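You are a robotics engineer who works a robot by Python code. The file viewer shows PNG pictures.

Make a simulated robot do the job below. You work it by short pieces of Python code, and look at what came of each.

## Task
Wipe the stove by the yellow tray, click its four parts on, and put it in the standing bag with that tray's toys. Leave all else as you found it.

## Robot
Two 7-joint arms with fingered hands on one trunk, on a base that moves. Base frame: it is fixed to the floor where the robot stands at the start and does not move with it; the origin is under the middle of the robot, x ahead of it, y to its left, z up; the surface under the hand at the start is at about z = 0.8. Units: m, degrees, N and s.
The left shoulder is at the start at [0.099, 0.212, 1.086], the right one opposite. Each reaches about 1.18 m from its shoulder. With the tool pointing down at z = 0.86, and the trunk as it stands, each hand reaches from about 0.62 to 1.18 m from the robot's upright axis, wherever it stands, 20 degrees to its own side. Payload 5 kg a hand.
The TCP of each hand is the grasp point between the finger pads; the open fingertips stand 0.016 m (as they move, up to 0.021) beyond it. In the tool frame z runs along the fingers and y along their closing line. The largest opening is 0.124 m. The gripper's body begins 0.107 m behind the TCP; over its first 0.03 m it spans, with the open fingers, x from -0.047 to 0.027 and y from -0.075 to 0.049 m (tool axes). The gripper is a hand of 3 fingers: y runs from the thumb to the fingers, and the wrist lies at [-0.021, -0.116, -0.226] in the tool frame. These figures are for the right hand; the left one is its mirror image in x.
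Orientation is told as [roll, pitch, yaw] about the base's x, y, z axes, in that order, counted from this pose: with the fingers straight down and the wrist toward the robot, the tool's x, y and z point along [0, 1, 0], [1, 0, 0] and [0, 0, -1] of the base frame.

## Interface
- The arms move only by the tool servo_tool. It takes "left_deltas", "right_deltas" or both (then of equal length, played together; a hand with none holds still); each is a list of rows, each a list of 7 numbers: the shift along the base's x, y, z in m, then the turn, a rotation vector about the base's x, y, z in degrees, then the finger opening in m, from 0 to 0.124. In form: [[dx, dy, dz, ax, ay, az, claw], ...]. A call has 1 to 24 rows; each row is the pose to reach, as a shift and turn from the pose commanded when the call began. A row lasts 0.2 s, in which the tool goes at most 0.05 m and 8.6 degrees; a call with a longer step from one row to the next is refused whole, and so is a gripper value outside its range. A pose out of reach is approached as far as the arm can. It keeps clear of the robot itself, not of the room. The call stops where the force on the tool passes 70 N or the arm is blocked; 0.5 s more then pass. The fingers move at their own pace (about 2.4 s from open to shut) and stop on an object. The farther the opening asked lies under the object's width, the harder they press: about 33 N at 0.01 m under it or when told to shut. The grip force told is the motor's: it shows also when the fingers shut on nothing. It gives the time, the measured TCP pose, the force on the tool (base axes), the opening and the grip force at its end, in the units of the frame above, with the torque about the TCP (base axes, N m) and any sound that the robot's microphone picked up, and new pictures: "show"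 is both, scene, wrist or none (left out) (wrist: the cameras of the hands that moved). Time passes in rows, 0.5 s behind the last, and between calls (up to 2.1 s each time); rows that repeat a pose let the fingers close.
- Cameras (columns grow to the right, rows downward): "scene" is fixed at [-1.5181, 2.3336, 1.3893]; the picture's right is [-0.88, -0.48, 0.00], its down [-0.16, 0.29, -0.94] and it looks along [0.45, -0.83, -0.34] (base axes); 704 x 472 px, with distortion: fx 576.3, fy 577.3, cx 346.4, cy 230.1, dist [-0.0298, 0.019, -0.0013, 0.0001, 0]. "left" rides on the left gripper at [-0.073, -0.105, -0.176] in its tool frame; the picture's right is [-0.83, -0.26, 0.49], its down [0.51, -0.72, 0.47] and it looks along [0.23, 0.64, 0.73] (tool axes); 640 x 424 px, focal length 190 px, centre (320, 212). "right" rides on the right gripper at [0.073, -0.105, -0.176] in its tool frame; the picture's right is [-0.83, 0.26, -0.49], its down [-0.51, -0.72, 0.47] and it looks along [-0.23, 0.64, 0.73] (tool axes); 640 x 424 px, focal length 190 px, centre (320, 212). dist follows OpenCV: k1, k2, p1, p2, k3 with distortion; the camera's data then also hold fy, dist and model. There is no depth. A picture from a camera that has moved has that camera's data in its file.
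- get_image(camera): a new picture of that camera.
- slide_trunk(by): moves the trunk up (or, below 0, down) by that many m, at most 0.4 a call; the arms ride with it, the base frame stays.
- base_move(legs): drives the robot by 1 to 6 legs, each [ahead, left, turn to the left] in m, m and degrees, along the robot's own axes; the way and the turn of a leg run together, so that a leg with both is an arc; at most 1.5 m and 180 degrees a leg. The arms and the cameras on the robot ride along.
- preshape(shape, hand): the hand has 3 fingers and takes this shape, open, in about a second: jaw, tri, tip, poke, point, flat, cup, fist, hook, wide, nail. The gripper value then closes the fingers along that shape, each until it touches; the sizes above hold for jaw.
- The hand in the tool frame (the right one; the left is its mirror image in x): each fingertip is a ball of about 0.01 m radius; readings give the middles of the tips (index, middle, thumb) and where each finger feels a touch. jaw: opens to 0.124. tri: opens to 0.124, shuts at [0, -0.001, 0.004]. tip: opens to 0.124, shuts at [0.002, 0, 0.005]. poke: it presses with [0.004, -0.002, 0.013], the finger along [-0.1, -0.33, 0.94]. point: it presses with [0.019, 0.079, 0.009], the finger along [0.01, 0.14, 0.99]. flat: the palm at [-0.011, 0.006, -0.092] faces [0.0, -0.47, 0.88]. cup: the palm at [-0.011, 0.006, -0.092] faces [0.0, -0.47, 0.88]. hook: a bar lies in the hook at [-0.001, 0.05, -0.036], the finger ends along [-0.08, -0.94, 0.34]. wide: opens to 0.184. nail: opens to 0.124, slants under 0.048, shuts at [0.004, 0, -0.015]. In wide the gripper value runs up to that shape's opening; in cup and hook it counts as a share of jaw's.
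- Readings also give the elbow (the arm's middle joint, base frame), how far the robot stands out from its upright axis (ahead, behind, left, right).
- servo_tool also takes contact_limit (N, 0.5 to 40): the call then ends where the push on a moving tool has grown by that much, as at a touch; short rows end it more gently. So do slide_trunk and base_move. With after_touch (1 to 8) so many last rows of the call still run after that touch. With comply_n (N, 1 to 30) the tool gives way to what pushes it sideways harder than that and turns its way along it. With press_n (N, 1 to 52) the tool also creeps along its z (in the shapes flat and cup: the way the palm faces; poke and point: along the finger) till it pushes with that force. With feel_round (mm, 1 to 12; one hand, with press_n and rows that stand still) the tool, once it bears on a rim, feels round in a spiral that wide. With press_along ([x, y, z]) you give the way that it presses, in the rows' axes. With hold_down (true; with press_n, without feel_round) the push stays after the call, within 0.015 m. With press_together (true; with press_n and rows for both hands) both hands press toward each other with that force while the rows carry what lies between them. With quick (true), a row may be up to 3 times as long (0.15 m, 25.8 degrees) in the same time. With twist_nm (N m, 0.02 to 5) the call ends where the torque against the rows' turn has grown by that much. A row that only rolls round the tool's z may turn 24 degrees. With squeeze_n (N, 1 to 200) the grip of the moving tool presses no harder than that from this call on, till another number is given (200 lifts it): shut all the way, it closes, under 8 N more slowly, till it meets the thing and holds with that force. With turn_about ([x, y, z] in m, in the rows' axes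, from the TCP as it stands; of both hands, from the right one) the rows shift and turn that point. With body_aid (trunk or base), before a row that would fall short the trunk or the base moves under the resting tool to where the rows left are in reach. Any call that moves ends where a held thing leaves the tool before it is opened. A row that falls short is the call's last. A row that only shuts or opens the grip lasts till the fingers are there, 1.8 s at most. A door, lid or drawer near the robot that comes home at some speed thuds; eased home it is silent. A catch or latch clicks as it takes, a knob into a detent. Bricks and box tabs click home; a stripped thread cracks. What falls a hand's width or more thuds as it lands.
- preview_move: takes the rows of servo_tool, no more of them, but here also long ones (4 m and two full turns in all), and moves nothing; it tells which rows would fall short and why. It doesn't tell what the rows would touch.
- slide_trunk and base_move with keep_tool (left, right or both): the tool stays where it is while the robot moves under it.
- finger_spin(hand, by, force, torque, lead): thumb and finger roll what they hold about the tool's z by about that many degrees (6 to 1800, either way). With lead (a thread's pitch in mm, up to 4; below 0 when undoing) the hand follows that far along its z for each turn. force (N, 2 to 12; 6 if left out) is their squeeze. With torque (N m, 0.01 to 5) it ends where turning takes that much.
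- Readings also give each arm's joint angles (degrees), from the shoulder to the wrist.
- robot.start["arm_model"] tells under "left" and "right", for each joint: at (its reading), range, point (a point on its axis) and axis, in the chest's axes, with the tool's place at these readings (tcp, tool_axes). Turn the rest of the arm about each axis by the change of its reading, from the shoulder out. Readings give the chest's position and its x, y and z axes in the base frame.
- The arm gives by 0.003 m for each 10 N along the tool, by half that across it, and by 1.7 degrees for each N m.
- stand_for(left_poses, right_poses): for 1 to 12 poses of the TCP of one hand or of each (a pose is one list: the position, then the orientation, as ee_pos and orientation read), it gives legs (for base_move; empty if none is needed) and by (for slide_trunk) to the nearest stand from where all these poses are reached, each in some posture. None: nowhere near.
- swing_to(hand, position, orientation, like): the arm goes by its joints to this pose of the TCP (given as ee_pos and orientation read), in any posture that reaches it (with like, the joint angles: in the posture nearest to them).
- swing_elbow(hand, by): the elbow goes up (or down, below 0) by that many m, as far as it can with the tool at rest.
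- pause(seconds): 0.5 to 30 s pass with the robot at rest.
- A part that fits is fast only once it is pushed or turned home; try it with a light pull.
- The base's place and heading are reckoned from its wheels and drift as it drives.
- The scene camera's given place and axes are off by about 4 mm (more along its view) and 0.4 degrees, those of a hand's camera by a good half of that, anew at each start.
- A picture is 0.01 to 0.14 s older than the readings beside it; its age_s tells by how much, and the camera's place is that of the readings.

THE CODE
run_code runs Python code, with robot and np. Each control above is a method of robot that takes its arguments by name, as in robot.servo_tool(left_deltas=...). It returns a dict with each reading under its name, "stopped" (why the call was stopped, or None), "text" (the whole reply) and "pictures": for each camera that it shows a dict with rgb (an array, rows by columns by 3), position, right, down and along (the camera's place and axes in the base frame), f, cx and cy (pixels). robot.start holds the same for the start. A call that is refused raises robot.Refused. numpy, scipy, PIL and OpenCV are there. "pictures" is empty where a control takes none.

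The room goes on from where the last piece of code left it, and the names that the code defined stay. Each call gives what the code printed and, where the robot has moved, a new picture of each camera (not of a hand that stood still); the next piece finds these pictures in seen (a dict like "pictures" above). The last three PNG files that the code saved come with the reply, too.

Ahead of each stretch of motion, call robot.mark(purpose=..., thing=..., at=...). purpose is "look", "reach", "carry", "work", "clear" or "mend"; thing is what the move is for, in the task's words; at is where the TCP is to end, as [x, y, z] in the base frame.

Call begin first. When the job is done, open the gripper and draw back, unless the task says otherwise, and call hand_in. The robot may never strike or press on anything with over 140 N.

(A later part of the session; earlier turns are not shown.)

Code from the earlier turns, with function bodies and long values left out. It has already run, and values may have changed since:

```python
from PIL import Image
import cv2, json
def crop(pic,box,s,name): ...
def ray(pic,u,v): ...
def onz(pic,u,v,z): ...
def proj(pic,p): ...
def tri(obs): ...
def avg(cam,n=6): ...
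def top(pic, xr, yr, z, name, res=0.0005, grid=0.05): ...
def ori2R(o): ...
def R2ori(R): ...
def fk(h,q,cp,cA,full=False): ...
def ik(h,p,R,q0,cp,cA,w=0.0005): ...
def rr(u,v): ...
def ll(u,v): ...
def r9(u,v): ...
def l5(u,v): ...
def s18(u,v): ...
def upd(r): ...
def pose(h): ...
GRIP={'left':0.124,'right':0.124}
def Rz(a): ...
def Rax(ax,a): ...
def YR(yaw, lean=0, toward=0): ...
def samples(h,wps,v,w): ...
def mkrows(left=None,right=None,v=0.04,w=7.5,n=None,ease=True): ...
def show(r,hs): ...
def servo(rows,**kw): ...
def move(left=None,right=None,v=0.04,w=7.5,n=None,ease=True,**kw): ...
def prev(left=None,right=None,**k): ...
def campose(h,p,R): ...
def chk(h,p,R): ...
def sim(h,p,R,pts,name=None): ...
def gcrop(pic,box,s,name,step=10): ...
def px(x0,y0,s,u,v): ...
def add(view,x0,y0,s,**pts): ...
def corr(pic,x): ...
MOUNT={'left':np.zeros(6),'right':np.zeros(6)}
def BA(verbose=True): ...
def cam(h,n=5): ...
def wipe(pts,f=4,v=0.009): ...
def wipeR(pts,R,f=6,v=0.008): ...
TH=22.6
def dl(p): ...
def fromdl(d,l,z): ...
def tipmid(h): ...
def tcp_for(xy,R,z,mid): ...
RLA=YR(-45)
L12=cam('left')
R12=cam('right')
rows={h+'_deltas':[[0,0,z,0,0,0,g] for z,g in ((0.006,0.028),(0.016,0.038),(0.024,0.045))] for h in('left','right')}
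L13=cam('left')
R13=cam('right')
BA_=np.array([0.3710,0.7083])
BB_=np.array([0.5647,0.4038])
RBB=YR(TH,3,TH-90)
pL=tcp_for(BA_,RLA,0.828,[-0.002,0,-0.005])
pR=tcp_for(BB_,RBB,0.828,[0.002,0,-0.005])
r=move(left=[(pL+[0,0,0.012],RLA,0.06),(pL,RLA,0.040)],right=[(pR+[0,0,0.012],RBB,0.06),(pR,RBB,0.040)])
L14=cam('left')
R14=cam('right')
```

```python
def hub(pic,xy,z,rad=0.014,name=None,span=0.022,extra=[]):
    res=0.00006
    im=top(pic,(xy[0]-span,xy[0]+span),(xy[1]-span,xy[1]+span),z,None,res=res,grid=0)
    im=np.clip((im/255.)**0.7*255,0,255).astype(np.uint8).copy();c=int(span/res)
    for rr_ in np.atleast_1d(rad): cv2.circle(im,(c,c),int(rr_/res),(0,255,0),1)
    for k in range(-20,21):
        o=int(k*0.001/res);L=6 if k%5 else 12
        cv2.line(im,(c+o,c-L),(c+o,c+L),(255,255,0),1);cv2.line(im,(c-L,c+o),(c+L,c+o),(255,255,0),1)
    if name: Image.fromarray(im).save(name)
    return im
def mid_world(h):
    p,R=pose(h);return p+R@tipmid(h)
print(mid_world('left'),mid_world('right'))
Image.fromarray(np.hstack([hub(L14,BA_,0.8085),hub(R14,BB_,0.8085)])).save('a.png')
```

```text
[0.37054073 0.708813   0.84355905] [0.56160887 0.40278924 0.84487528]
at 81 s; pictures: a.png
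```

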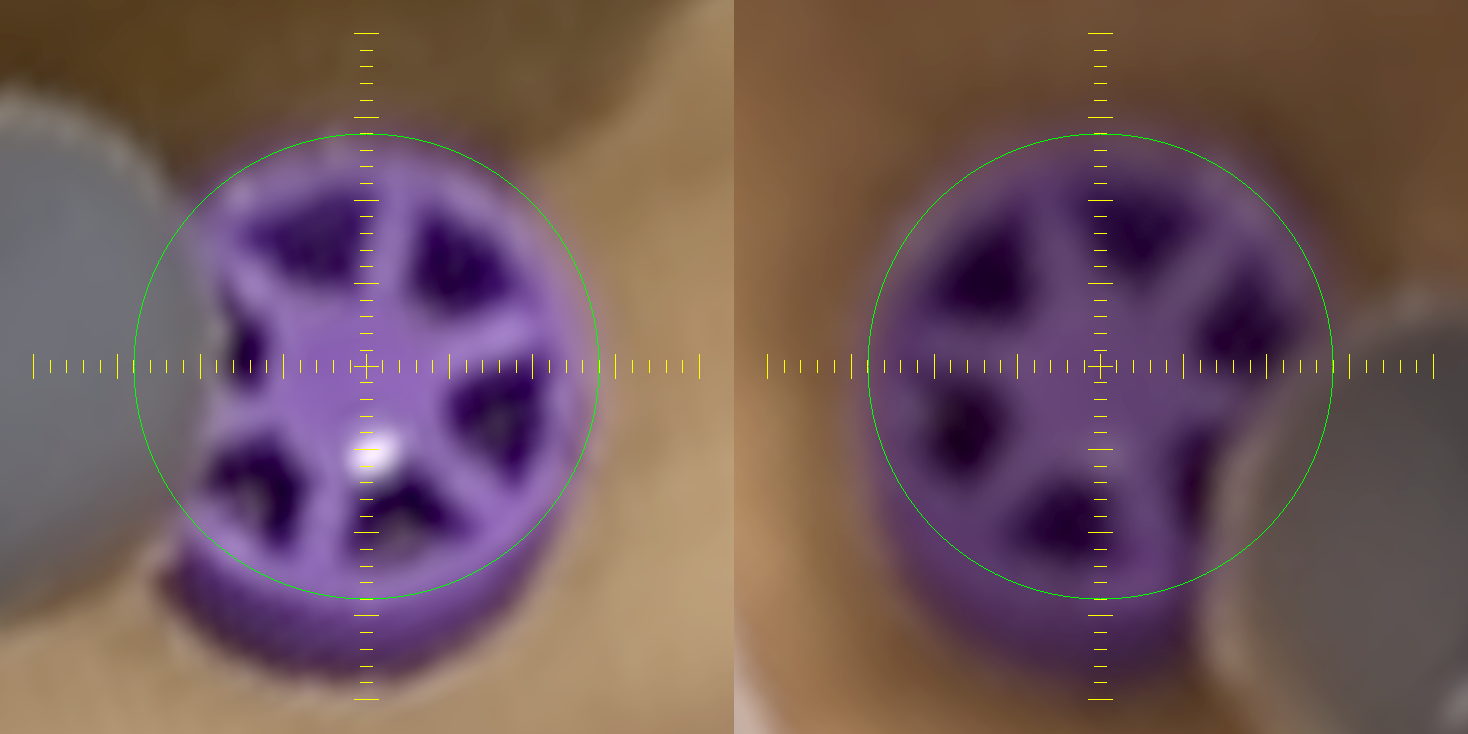

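```python
robot.mark(purpose='reach',thing='burners',at=[0.373,0.710,0.797])
dL=np.array([-0.0004,0,-0.027]);dR=np.array([0.0023,0.0015,-0.027])
rows={h+'_deltas':[[d[0]*min(1,2*s),d[1]*min(1,2*s),d[2]*s,0,0,0,0.040] for s in (0.35,0.7,0.92,1)] for h,d in(('left',dL),('right',dR))}
r=servo(rows)
r=servo({h+'_deltas':[[0,0,0,0,0,0,0.040]]*4 for h in('left','right')},press_n=3,press_along=[0,0,-1])
print(r['left_fingertips'],r['right_fingertips'])
L15=cam('left');R15=cam('right')
gcrop(L15,(270,190,370,310),8,'a.png');gcrop(R15,(270,190,370,310),8,'b.png')
```

```text
t 82.6 stopped: None
  left [0.3731, 0.7089, 0.7998] [-0.2, -0.1, -45.1] F [-0.1, 0.4, 0.8] T [0.01, 0.02, -0.03] open 0.0408 grip 0.0 elbow [-0.1036, 0.9517, 1.1085] q [-47.3, 136.5, 74.5, 91.6, 112.2, -44.9, -29.8]
  right [0.5668, 0.4036, 0.8013] [3.3, 0.2, 22.5] F [0.2, 0.5, 0.5] T [0.0, -0.01, 0.01] open 0.0407 grip 0.0 elbow [0.2571, -0.0517, 0.9563] q [101.5, 48.8, -61.2, 96.6, 51.8, -71.6, 45.1]
  > left joints allow a turn about the tool's z of: [50.0, -100.0]
  > right joints allow a turn about the tool's z of: [140.0, -190.0]
t 83.7 stopped: None
  left [0.3728, 0.7083, 0.7969] [-0.2, -0.1, -45.1] F [0.0, -0.2, 1.1] T [0.02, -0.01, 0.01] open 0.0408 grip 0.0 elbow [-0.107, 0.954, 1.1094] q [-47.6, 136.5, 74.3, 91.5, 112.1, -44.5, -29.9]
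  right [0.566, 0.4042, 0.7961] [3.3, 0.2, 22.5] F [0.8, -0.1, -0.5] T [0.01, -0.02, -0.01] open 0.0407 grip 0.0 elbow [0.2584, -0.0521, 0.9483] q [101.1, 48.7, -61.3, 96.5, 51.5, -71.3, 45.2]
  > left_mean force: [0.3, 0.05, 0.28]
  > left_touch: [[-0.008, 0.0249, -0.0042], -, -]
  > right_mean force: [-0.08, -0.27, 0.1]
  > left joints allow a turn about the tool's z of: [40.0, -100.0]
  > right joints allow a turn about the tool's z of: [140.0, -190.0]
[[-0.004, 0.0293, -0.0146], [0.0116, -0.0046, -0.0558], [-0.0036, -0.0308, -0.0176]] [[0.0036, 0.0301, -0.0141], [-0.0123, -0.0049, -0.0563], [0.0033, -0.031, -0.0177]]
at 84 s; pictures: scene, right, left, a.png, b.png
```

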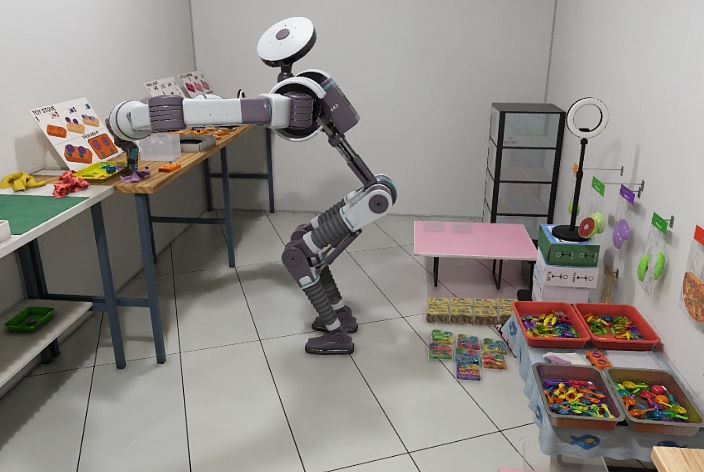

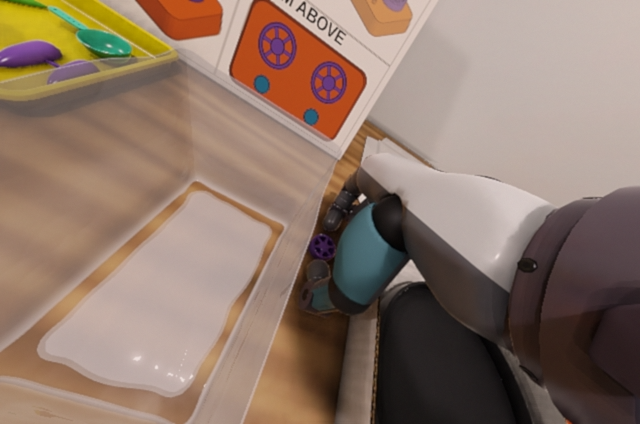

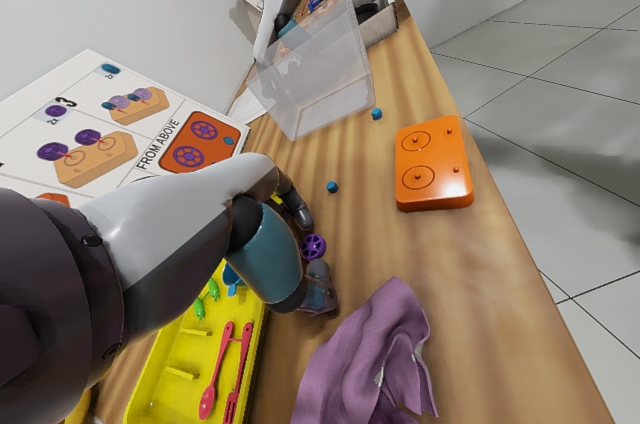

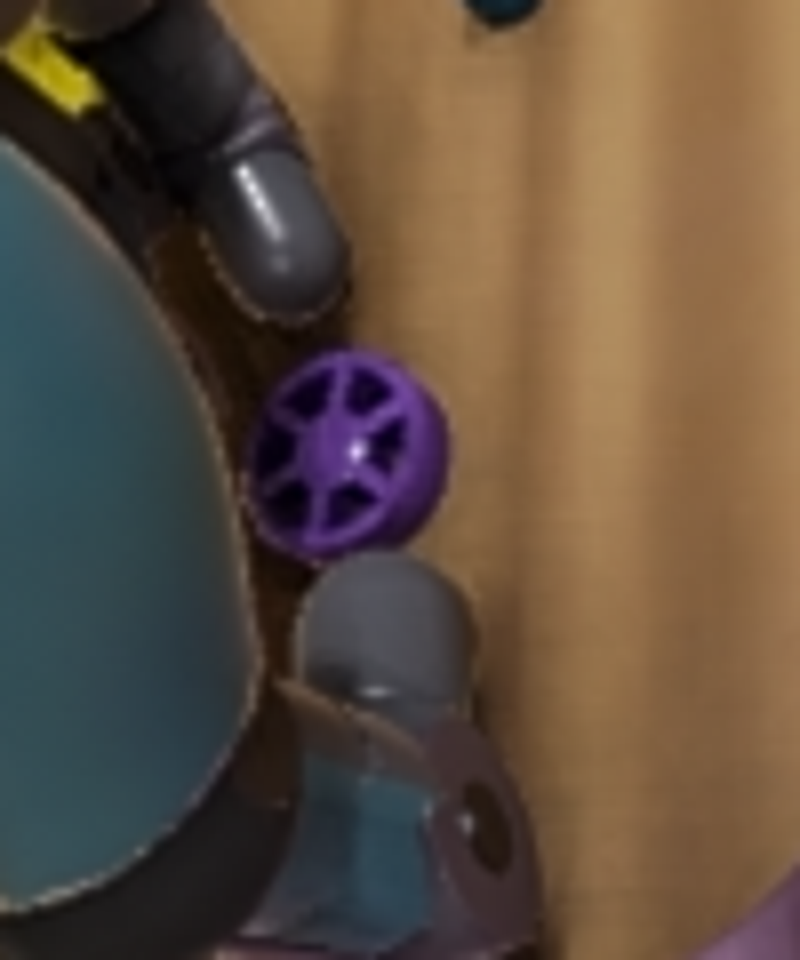

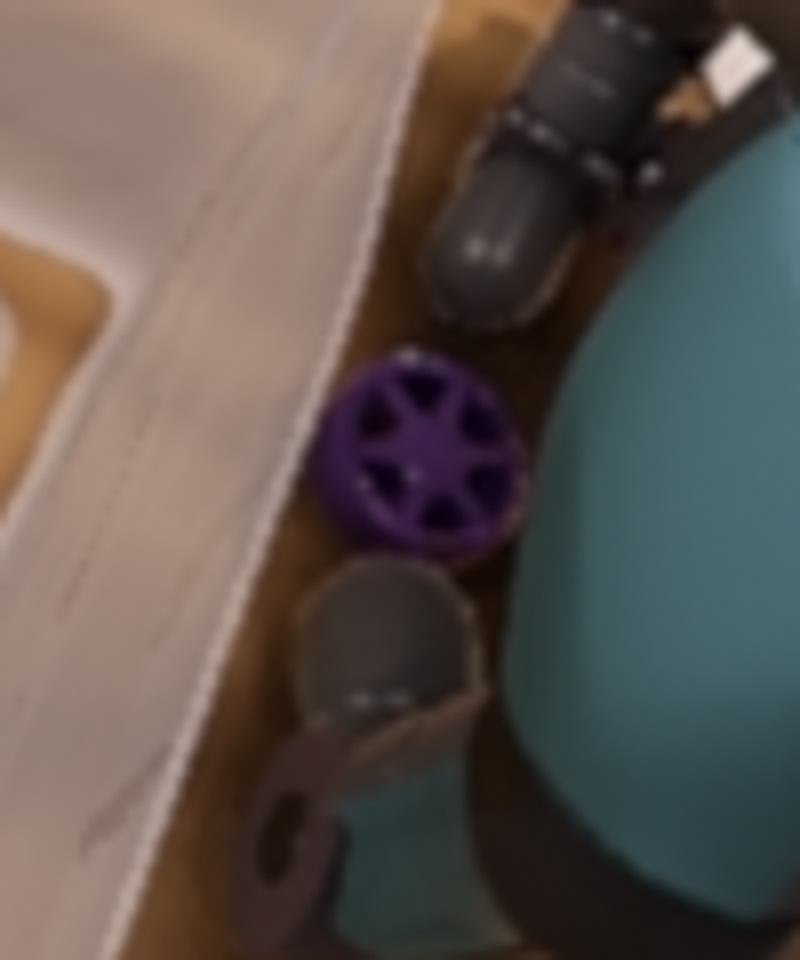

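```python
r=servo({h+'_deltas':[[0,0,0,0,0,0,0.040]]*3+[[0,0,0,0,0,0,0.0]]*6 for h in('left','right')},press_n=3,press_along=[0,0,-1],squeeze_n=7)
print(r['left_fingertips'],r['right_fingertips'])
L15=cam('left');R15=cam('right')
gcrop(L15,(270,190,370,310),8,'a.png');gcrop(R15,(270,190,370,310),8,'b.png')
```

```text
t 86.9 stopped: None
  left [0.3715, 0.7085, 0.7944] [-0.2, -0.2, -45.1] F [1.1, -0.5, 2.7] T [-0.05, -0.02, 0.02] open 0.0212 grip 7.4 elbow [-0.1014, 0.9515, 1.1085] q [-47.6, 136.6, 74.3, 91.5, 112.1, -44.4, -29.9]
  right [0.5651, 0.4041, 0.7946] [3.3, 0.1, 22.5] F [0.5, -0.5, 2.6] T [0.03, 0.02, 0.0] open 0.0222 grip 7.0 elbow [0.2573, -0.0562, 0.9485] q [100.9, 48.7, -61.3, 96.5, 51.3, -71.0, 45.2]
  > left_mean force: [0.23, -0.22, 2.5]
  > left_touch: [[-0.0032, 0.012, -0.0101], -, [-0.0005, -0.0151, -0.0127]]
  > right_mean force: [0.35, 0.06, 2.3]
  > right_touch: [[0.0041, 0.0132, -0.013], -, [0.0031, -0.0156, -0.0139]]
  > left joints allow a turn about the tool's z of: [40.0, -100.0]
  > right joints allow a turn about the tool's z of: [140.0, -190.0]
[[-0.0053, 0.019, -0.0148], [0.0123, -0.0026, -0.0709], [-0.0031, -0.0235, -0.0174]] [[0.005, 0.0202, -0.016], [-0.0131, -0.0035, -0.071], [0.0029, -0.0232, -0.0168]]
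at 87 s; pictures: scene, right, left, a.png, b.png
```

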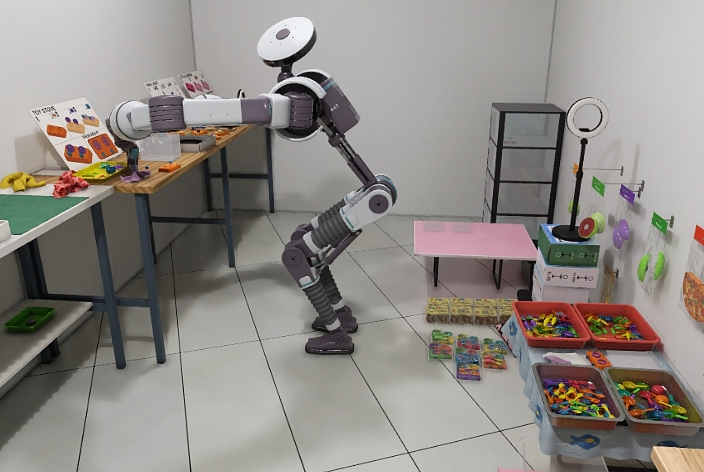

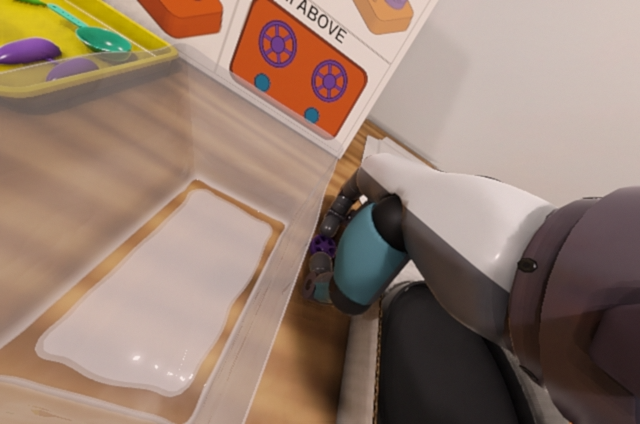

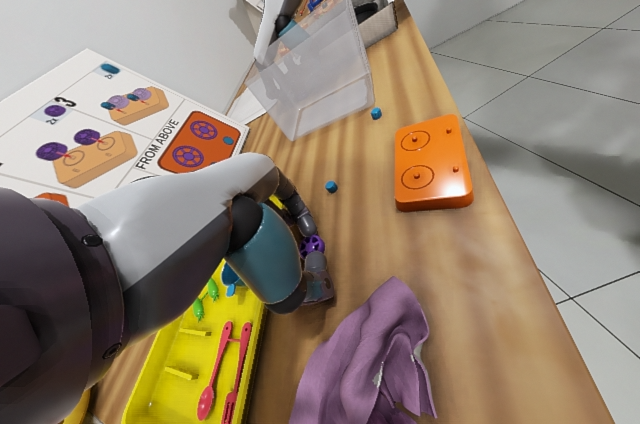

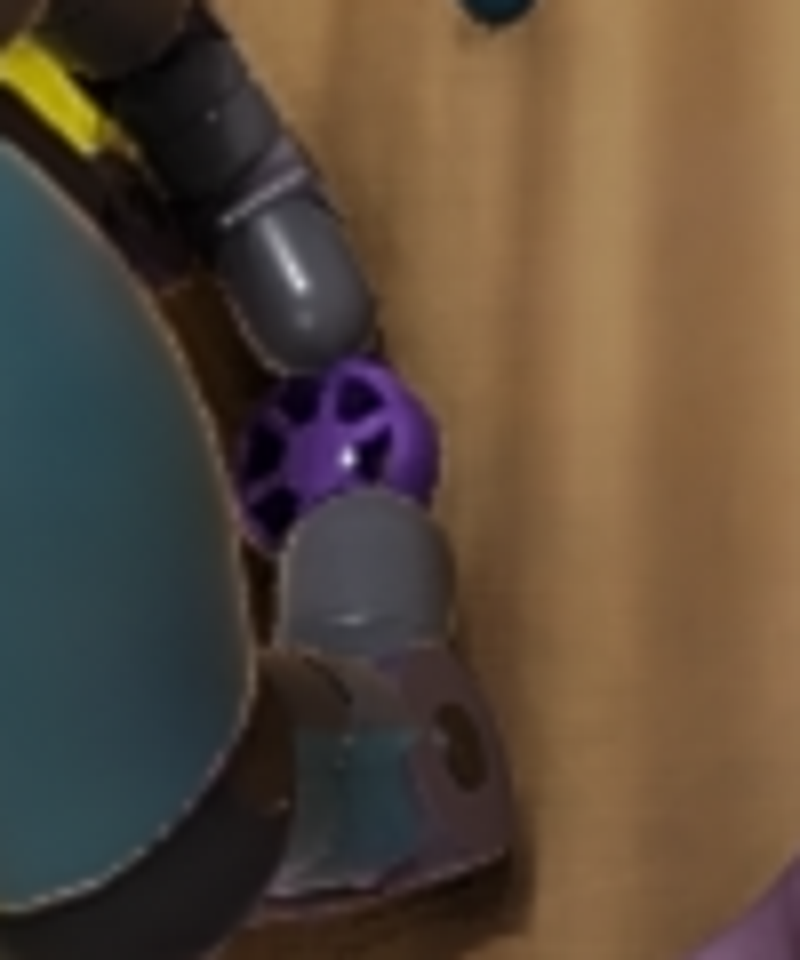

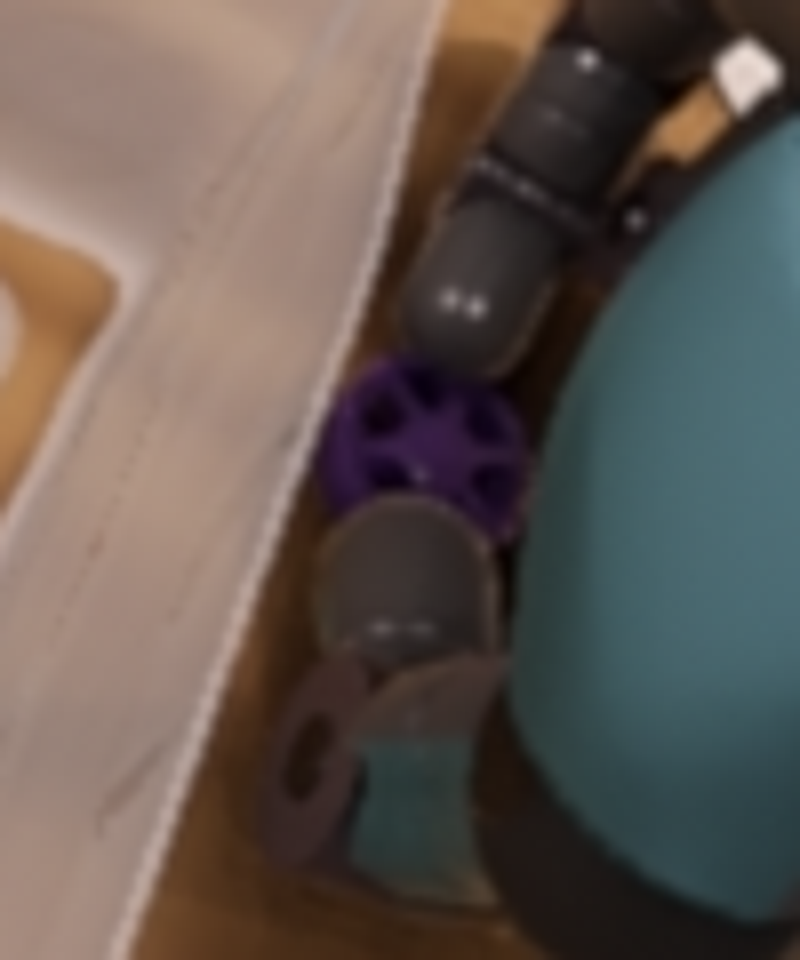

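```python
robot.mark(purpose='carry',thing='burners',at=[0.372,0.708,0.825])
rows={h+'_deltas':[[0,0,z,0,0,0,0.0] for z in (0.005,0.013,0.021,0.029)] for h in('left','right')}
r=servo(rows)
print(r['left_fingertips'],r['right_fingertips'])
L16=cam('left');R16=cam('right')
gcrop(L16,(270,190,370,310),8,'a.png');gcrop(R16,(270,190,370,310),8,'b.png')
```

```text
t 88.2 stopped: None
  left [0.3716, 0.7105, 0.8228] [-0.2, -0.1, -45.1] F [0.4, 0.3, -0.1] T [0.01, -0.03, 0.03] open 0.0194 grip 4.5 elbow [-0.1081, 0.9515, 1.121] q [-45.5, 136.2, 74.6, 91.9, 113.1, -46.2, -29.3]
  right [0.5675, 0.403, 0.8222] [3.3, 0.2, 22.5] F [0.5, -0.1, 0.8] T [-0.03, 0.05, -0.01] open 0.0182 grip 3.4 elbow [0.2612, -0.0502, 0.9577] q [102.5, 48.7, -60.1, 96.9, 52.6, -73.4, 44.5]
  > left_touch: [[-0.0009, 0.0109, -0.0101], -, [-0.0002, -0.0149, -0.0078]]
  > right_touch: [[0.0021, 0.0116, -0.009], -, [0.0046, -0.0168, -0.006]]
  > left joints allow a turn about the tool's z of: [50.0, -110.0]
  > right joints allow a turn about the tool's z of: [140.0, -190.0]
[[-0.0048, 0.019, -0.0138], [0.0118, -0.0045, -0.0681], [-0.0031, -0.0235, -0.0174]] [[0.0046, 0.0173, -0.0136], [-0.0131, -0.0035, -0.071], [0.0025, -0.023, -0.0157]]
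at 88 s; pictures: scene, right, left, a.png, b.png
```

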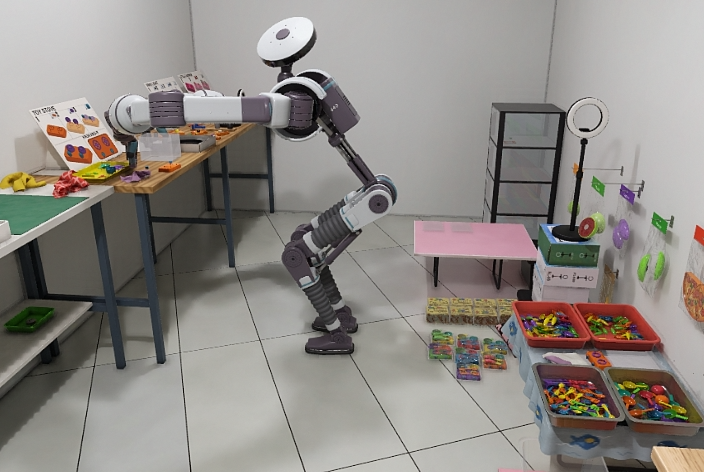

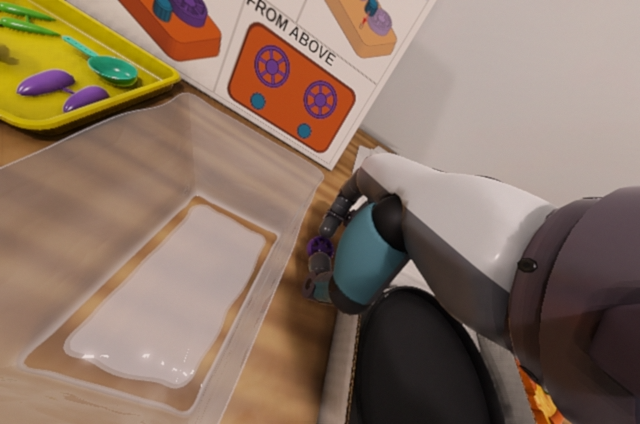

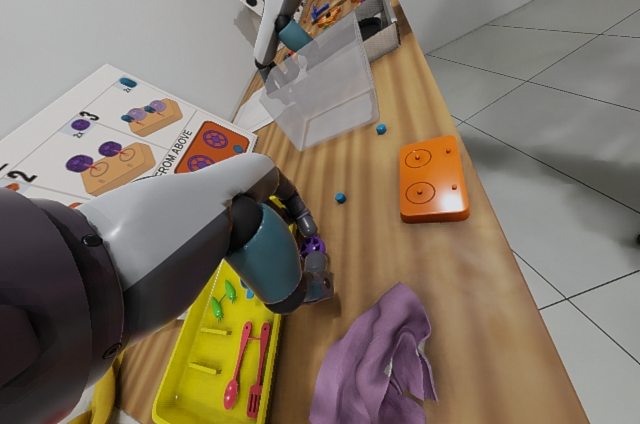

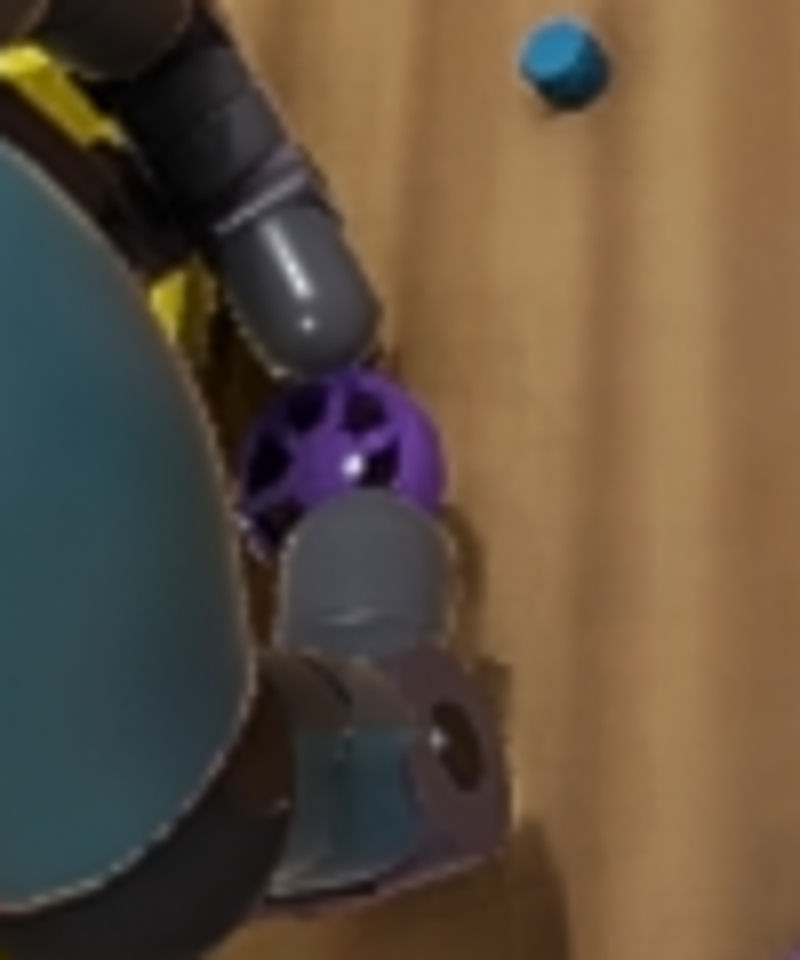

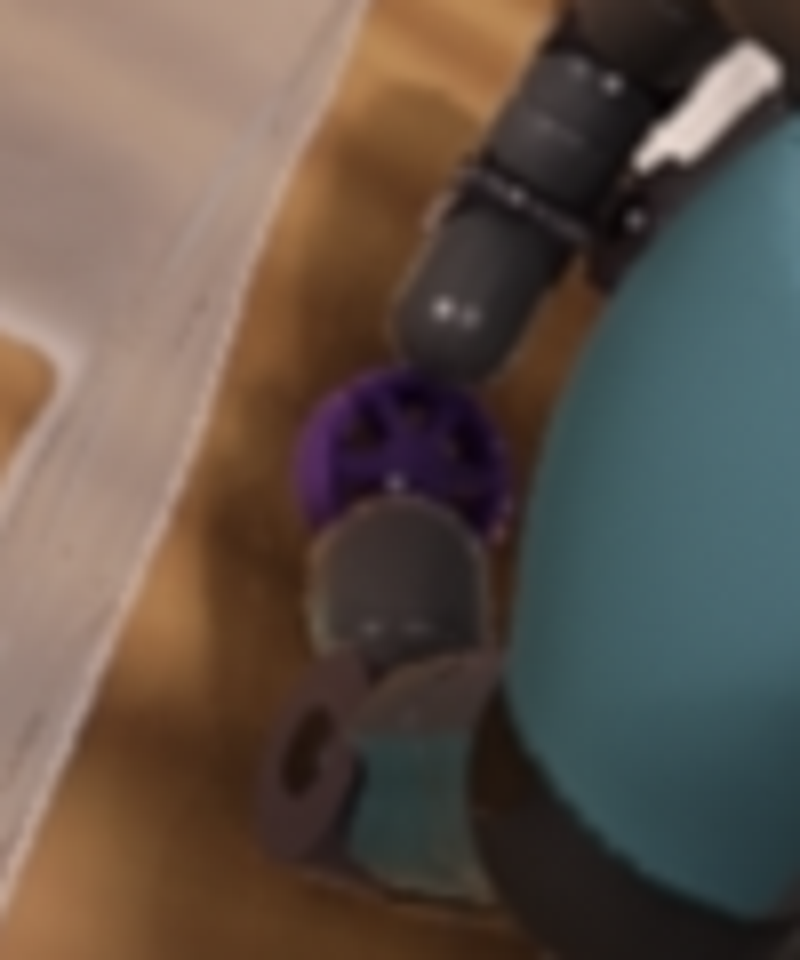

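```python
L17=cam('left',8);R17=cam('right',8)
def gam(pic,g=0.6):
    p=dict(pic);p['rgb']=(255*(pic['rgb']/255.)**g).astype(np.uint8);return p
def cropa(pic,box,s,g=1):
    im=Image.fromarray(gam(pic,g)['rgb']).crop(box);return np.array(im.resize((int(im.width*s),int(im.height*s)),Image.BICUBIC))
Image.fromarray(np.hstack([cropa(p,(293,225,337,269),12,0.7) for p in(L15,L16,L17)])).save('a.png')
Image.fromarray(np.hstack([cropa(p,(298,225,342,269),12,0.5) for p in(R15,R16,R17)])).save('b.png')
```

```text
at 88 s; pictures: a.png, b.png
```

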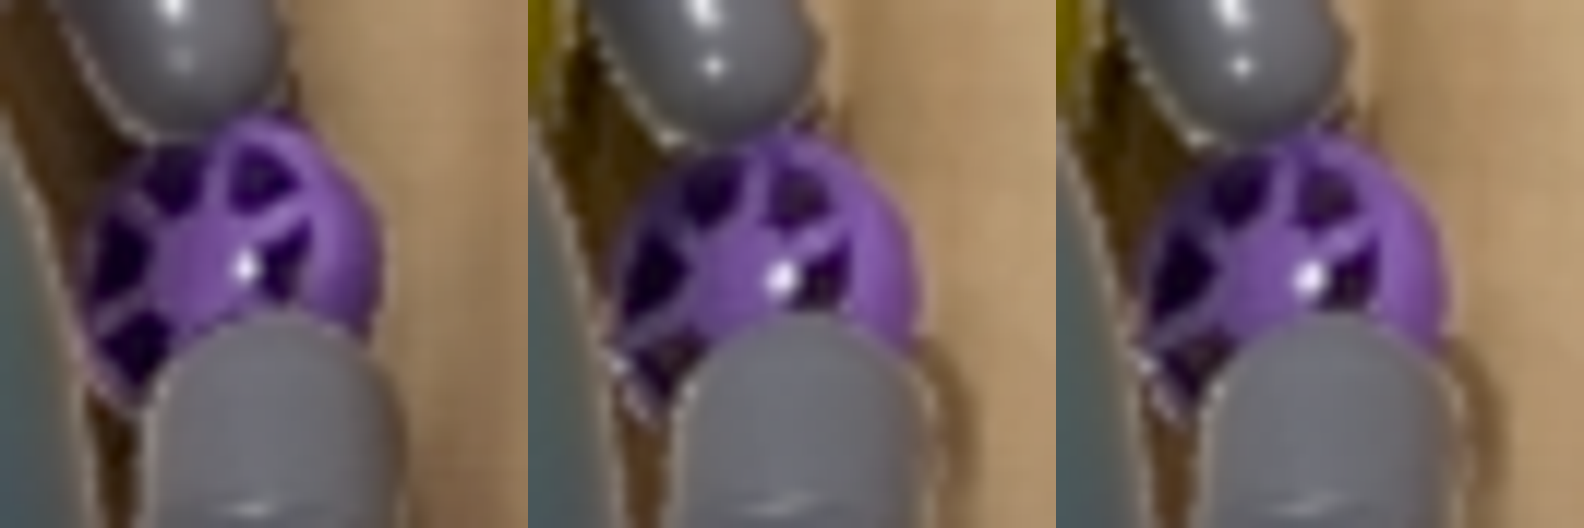

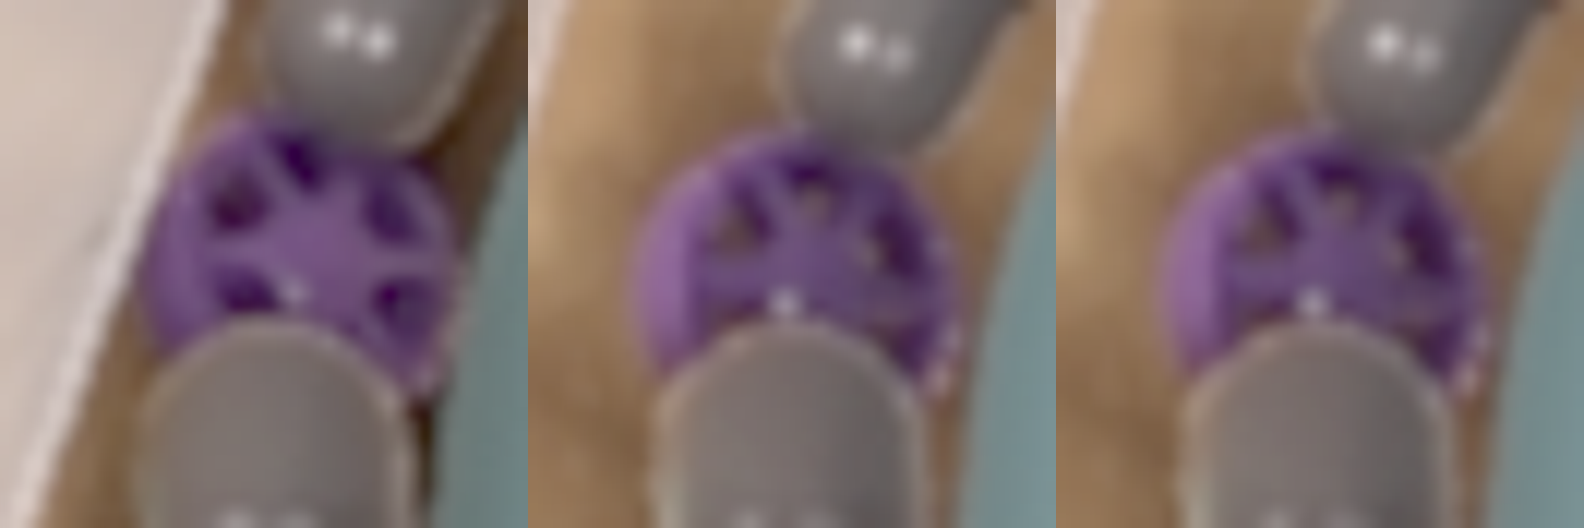

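```python
def intool(pic,h,u,v,zt):
    p,R=pose(h);o,d=ray(pic,u,v);o=R.T@(o-p);d=R.T@d;return o+d*(zt-o[2])/d[2]
print('hub on table',intool(L15,'left',*px(293,225,12,205,260),-0.014))
for zt in(-0.013,-0.012,-0.011): print(intool(L17,'left',*px(293,225,12,217,275),zt).round(4))
OFFL=np.array([-0.002,-0.0018,-0.012])
RING_L=np.array([0.2857,0.6202]);RING_R=np.array([0.2977,0.5763])
pL=tcp_for(RING_L,RLA,0.8275,OFFL)
robot.mark(purpose='carry',thing='burner onto the stove',at=pL.tolist())
r=move(left=[([0.355,0.695,0.836],RLA),([0.30,0.635,0.836],RLA),(pL,RLA)],v=0.018)
print(r['left_fingertips'])
L18=cam('left',8)
gcrop(gam(L18,0.8),(280,170,400,300),8,'a.png')
top(L18,(0.23,0.33),(0.535,0.675),0.815,'b.png',res=0.000125,grid=0.01)
```

```text
hub on table [-0.01560147 -0.01820663 -0.014     ]
[-0.0015 -0.0022 -0.013 ]
[-0.001  -0.0015 -0.012 ]
[-0.0006 -0.0009 -0.011 ]
t 90.4 stopped: None
  left [0.2879, 0.6194, 0.8269] [0.1, 0.3, -45.0] F [0.3, 0.5, 0.8] T [0.01, -0.05, 0.0] open 0.0188 grip 7.2 elbow [-0.1326, 0.9628, 1.1559] q [-39.3, 133.7, 68.7, 111.0, 100.5, -40.0, -8.5]
  > left_touch: [[-0.0002, 0.0111, -0.0085], -, [-0.0009, -0.0162, -0.0078]]
  > right_touch: [[0.0033, 0.0112, -0.01], -, [0.005, -0.0161, -0.0063]]
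  > left joints allow a turn about the tool's z of: [70.0, -100.0]
[[-0.0051, 0.0173, -0.0146], [0.0121, -0.0032, -0.0709], [-0.0026, -0.0227, -0.0158]]
at 90 s; pictures: scene, left, a.png, b.png
```

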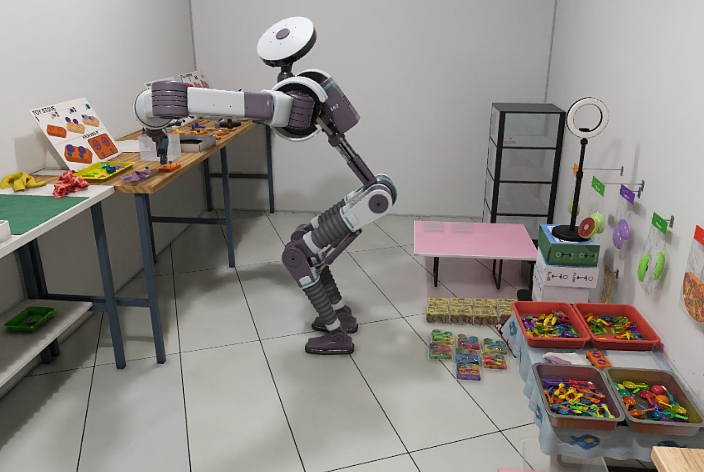

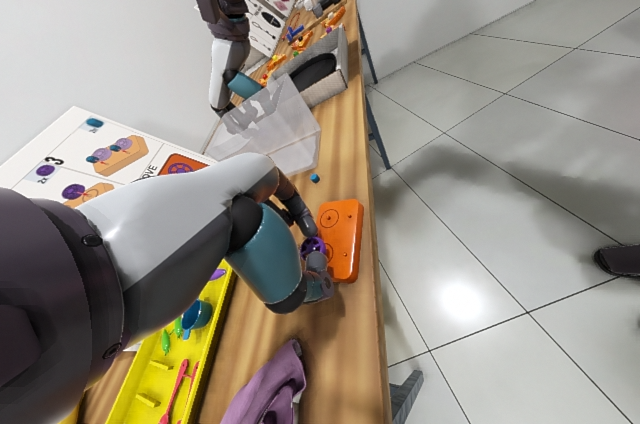

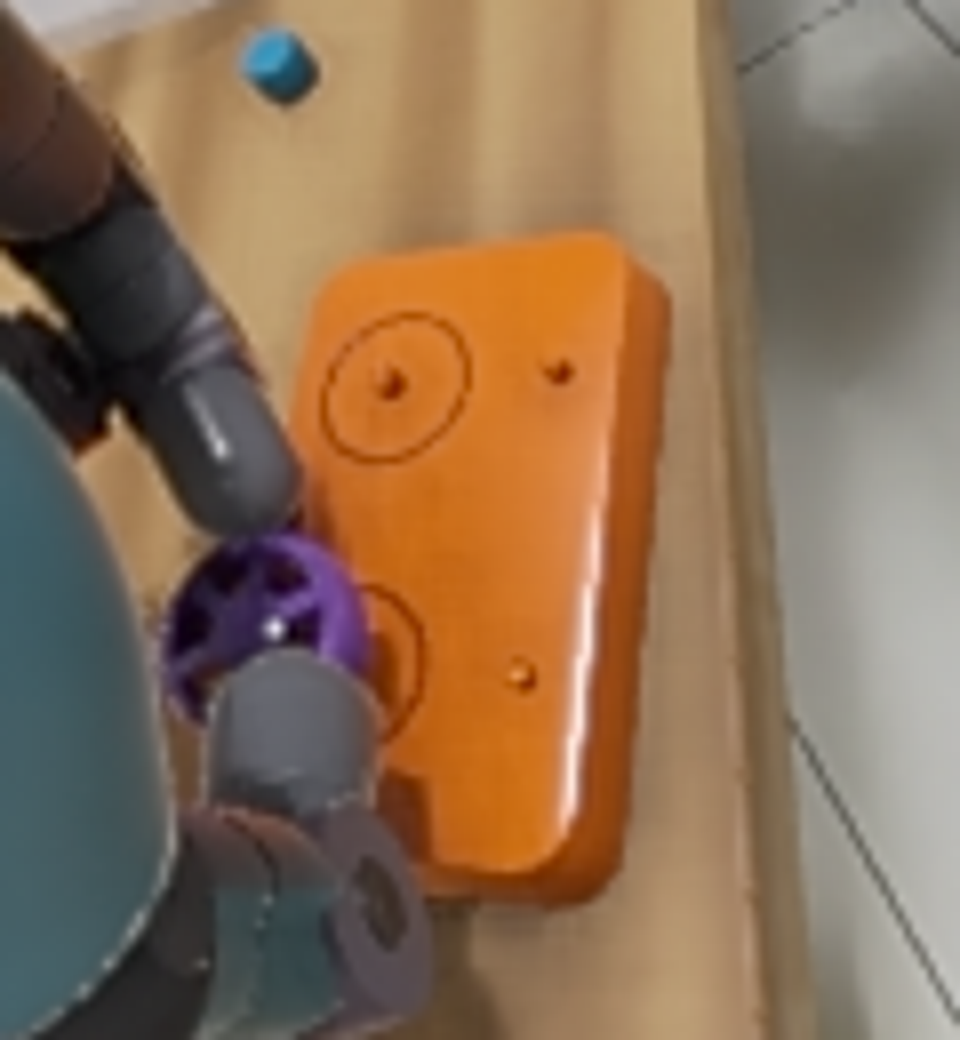

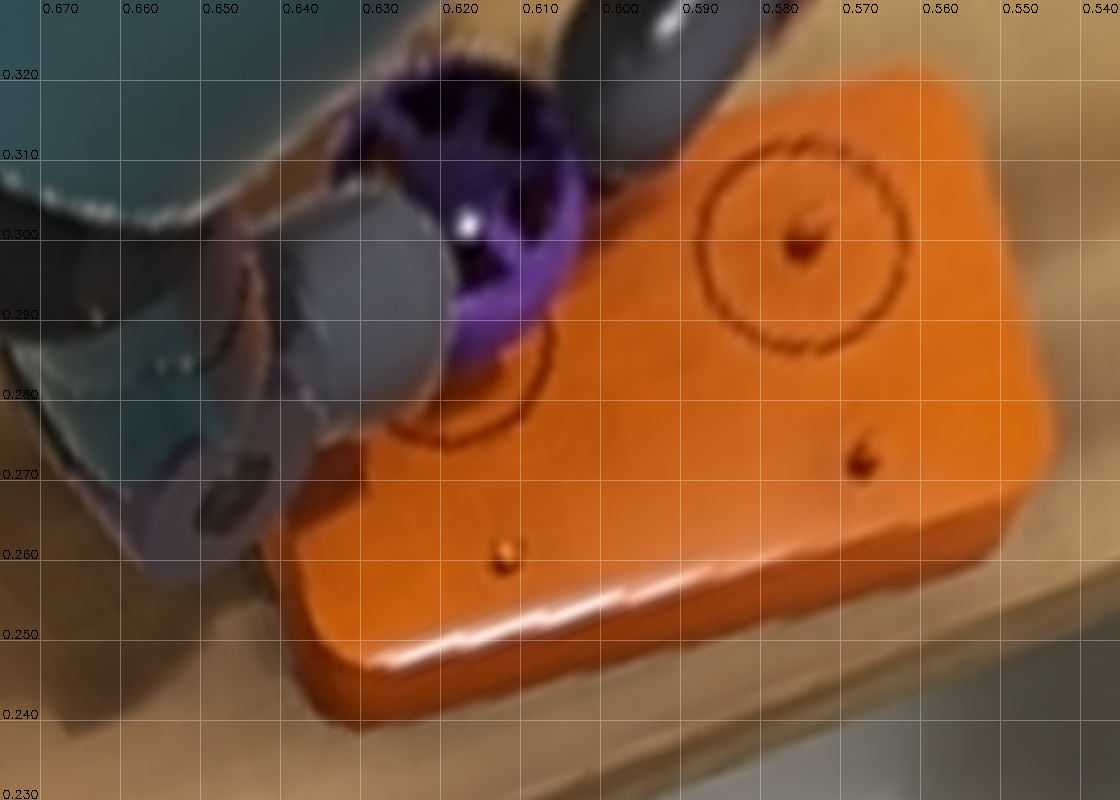

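```python
def toolview(pic,h,zt,c=(0,0),rad=0.014,span=0.02,g=0.6):
    # view of plane z_tool=zt, drawn in base axes (up=+x,left=+y) around the tool point c
    p,R=pose(h);w=p+R@np.array([c[0],c[1],zt])
    return hub(gam(pic,g/0.7),w[:2],w[2],rad,span=span),w
ims=[]
for zt in(-0.011,-0.0095):
    im,w=toolview(L18,'left',zt,(-0.0007,-0.0022));ims.append(im);print(zt,w)
Image.fromarray(np.hstack(ims)).save('a.png')
Image.fromarray(np.hstack([hub(L18,[0.2872,0.6188],0.815,0.013,span=0.02),hub(L18,[0.2992,0.5745],0.815,0.013,span=0.02)])).save('b.png')
Image.fromarray(np.hstack([cropa(p,(293,225,337,269),12,0.6) for p in(L15,L17,L18)])).save('c.png')
```

```text
-0.011 [0.28587656 0.62040634 0.83791013]
-0.0095 [0.28587286 0.62041375 0.83641015]
at 90 s; pictures: a.png, b.png, c.png
```

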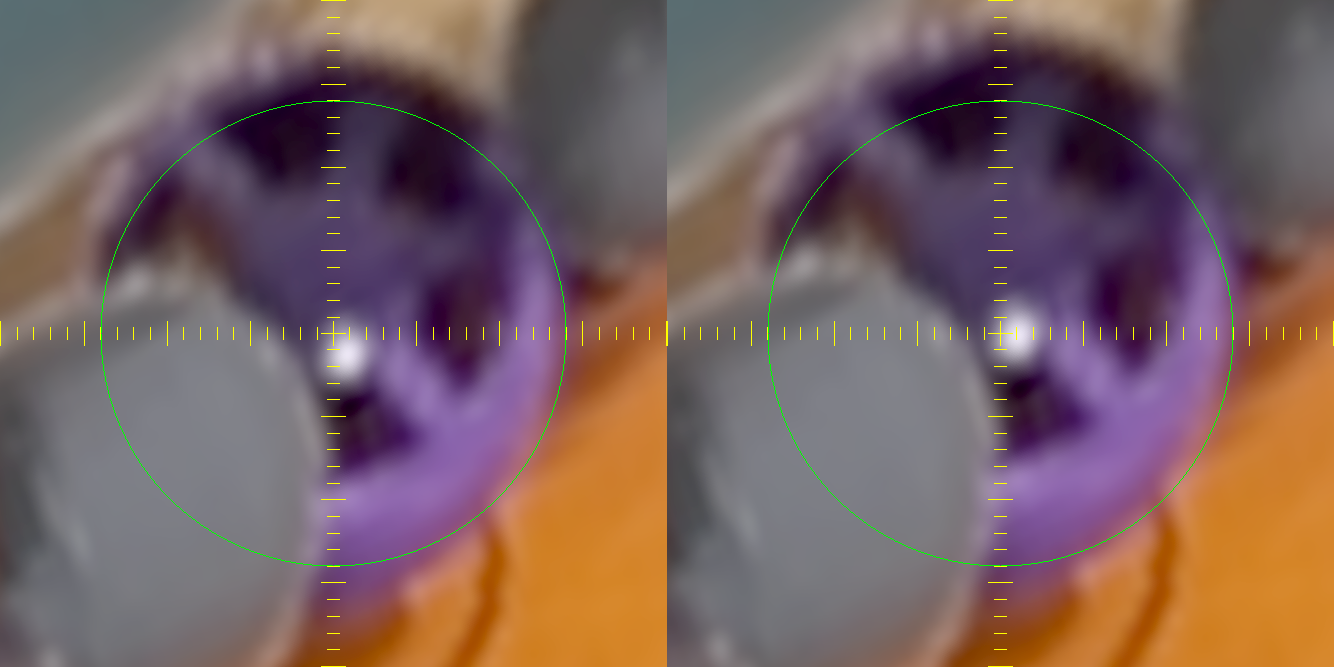

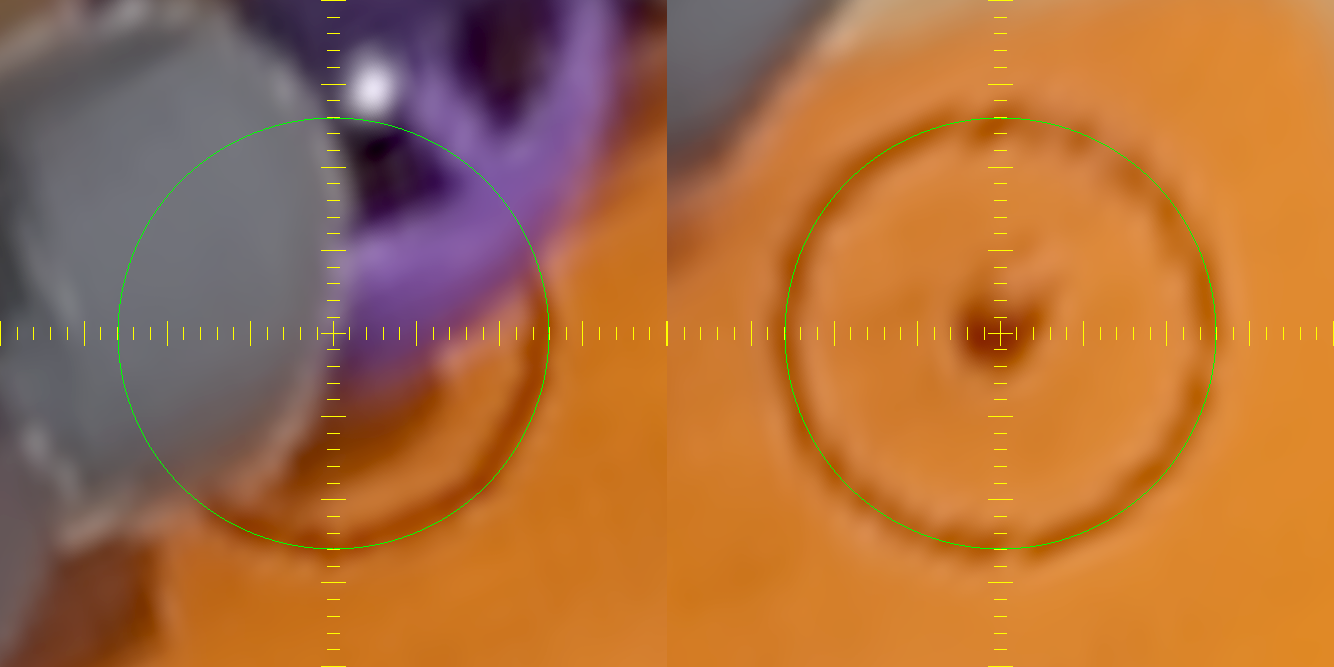

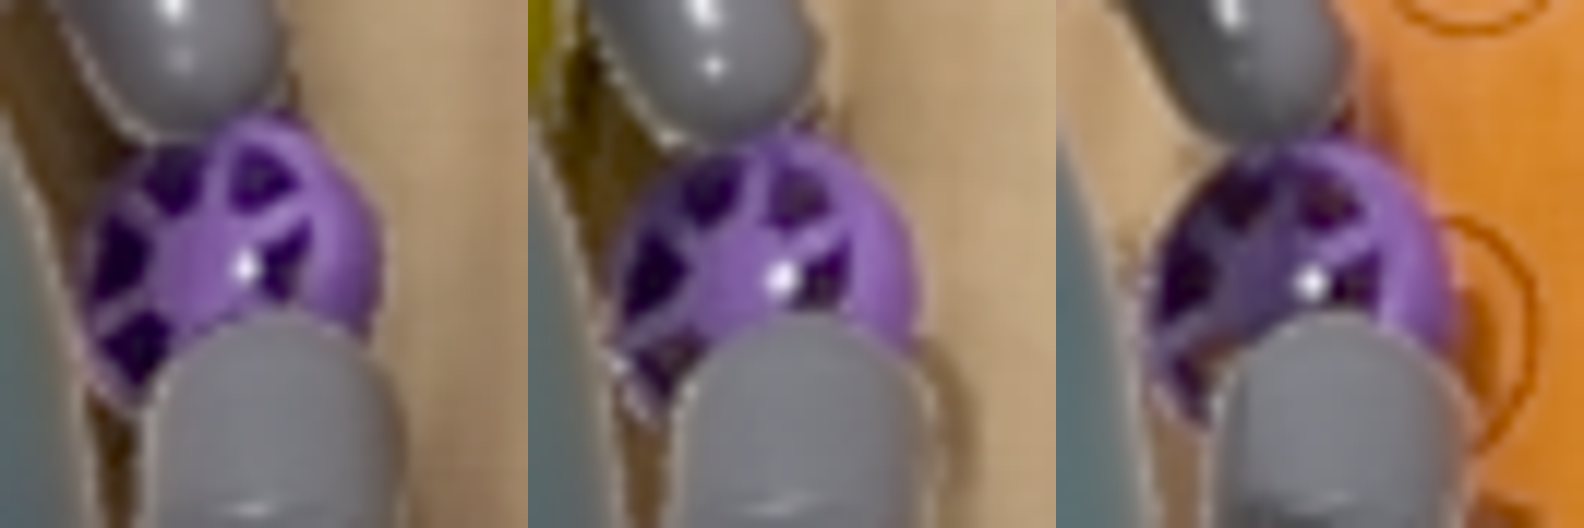

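```python
def axes(pic):
    A=np.array([pic['right'],pic['down'],pic['along']]).T;U,_,Vt=np.linalg.svd(A);return U@Vt
MT={}
for h in('left','right'):
    pic=corr(robot.start['pictures'][h],MOUNT[h]);p=np.array(robot.start[h+'_ee_pos']);R=ori2R(robot.start[h+'_orientation'])
    MT[h]=(R.T@(pic['position']-p),R.T@axes(pic));print(h,MT[h][0].round(4),R.T@(robot.start['pictures'][h]['position']-p))
def toolof(pic,h):
    R=axes(pic)@MT[h][1].T;return pic['position']-R@MT[h][0],R
for n,pic in dict(L13=L13,L14=L14,L15=L15,L16=L16,L17=L17,L18=L18).items():
    p,R=toolof(pic,'left');print(n,p.round(4),R2ori(R).round(2))
for i in range(4):
    g=robot.get_image(camera='left');print({k:v for k,v in g.items() if k in('left_ee_pos','time_s')},g['pictures']['left']['position'],g['pictures']['left']['along'])
print(pose('left')[0],seen['left']['position'] if 'left' in seen else None)
```

```text
left [-0.0723 -0.1063 -0.1723] [-0.07131663 -0.10512463 -0.1757    ]
right [ 0.0696 -0.1061 -0.1752] [ 0.07079498 -0.1048     -0.17482383]
L13 [0.3673 0.7054 0.8506] [-2.400e-01 -1.000e-02 -4.504e+01]
L14 [0.3712 0.7098 0.8278] [-2.200e-01 -4.000e-02 -4.513e+01]
L15 [0.3711 0.7069 0.7938] [ -0.11  -0.05 -45.02]
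L16 [0.3707 0.7089 0.8226] [ -0.23  -0.19 -45.15]
L17 [0.3707 0.7089 0.8226] [ -0.23  -0.19 -45.15]
L18 [0.2882 0.6186 0.8279] [  0.11   0.26 -45.05]
{} [0.1638 0.6418 1.0039] [ 0.6159 -0.287  -0.7337]
{} [0.1638 0.6418 1.0039] [ 0.6159 -0.287  -0.7337]
{} [0.1638 0.6418 1.0039] [ 0.6159 -0.287  -0.7337]
{} [0.1638 0.6418 1.0039] [ 0.6159 -0.287  -0.7337]
[0.2879 0.6194 0.8269] [0.1638 0.6418 1.0039]
at 90 s; pictures: none, as the robot has not moved
```

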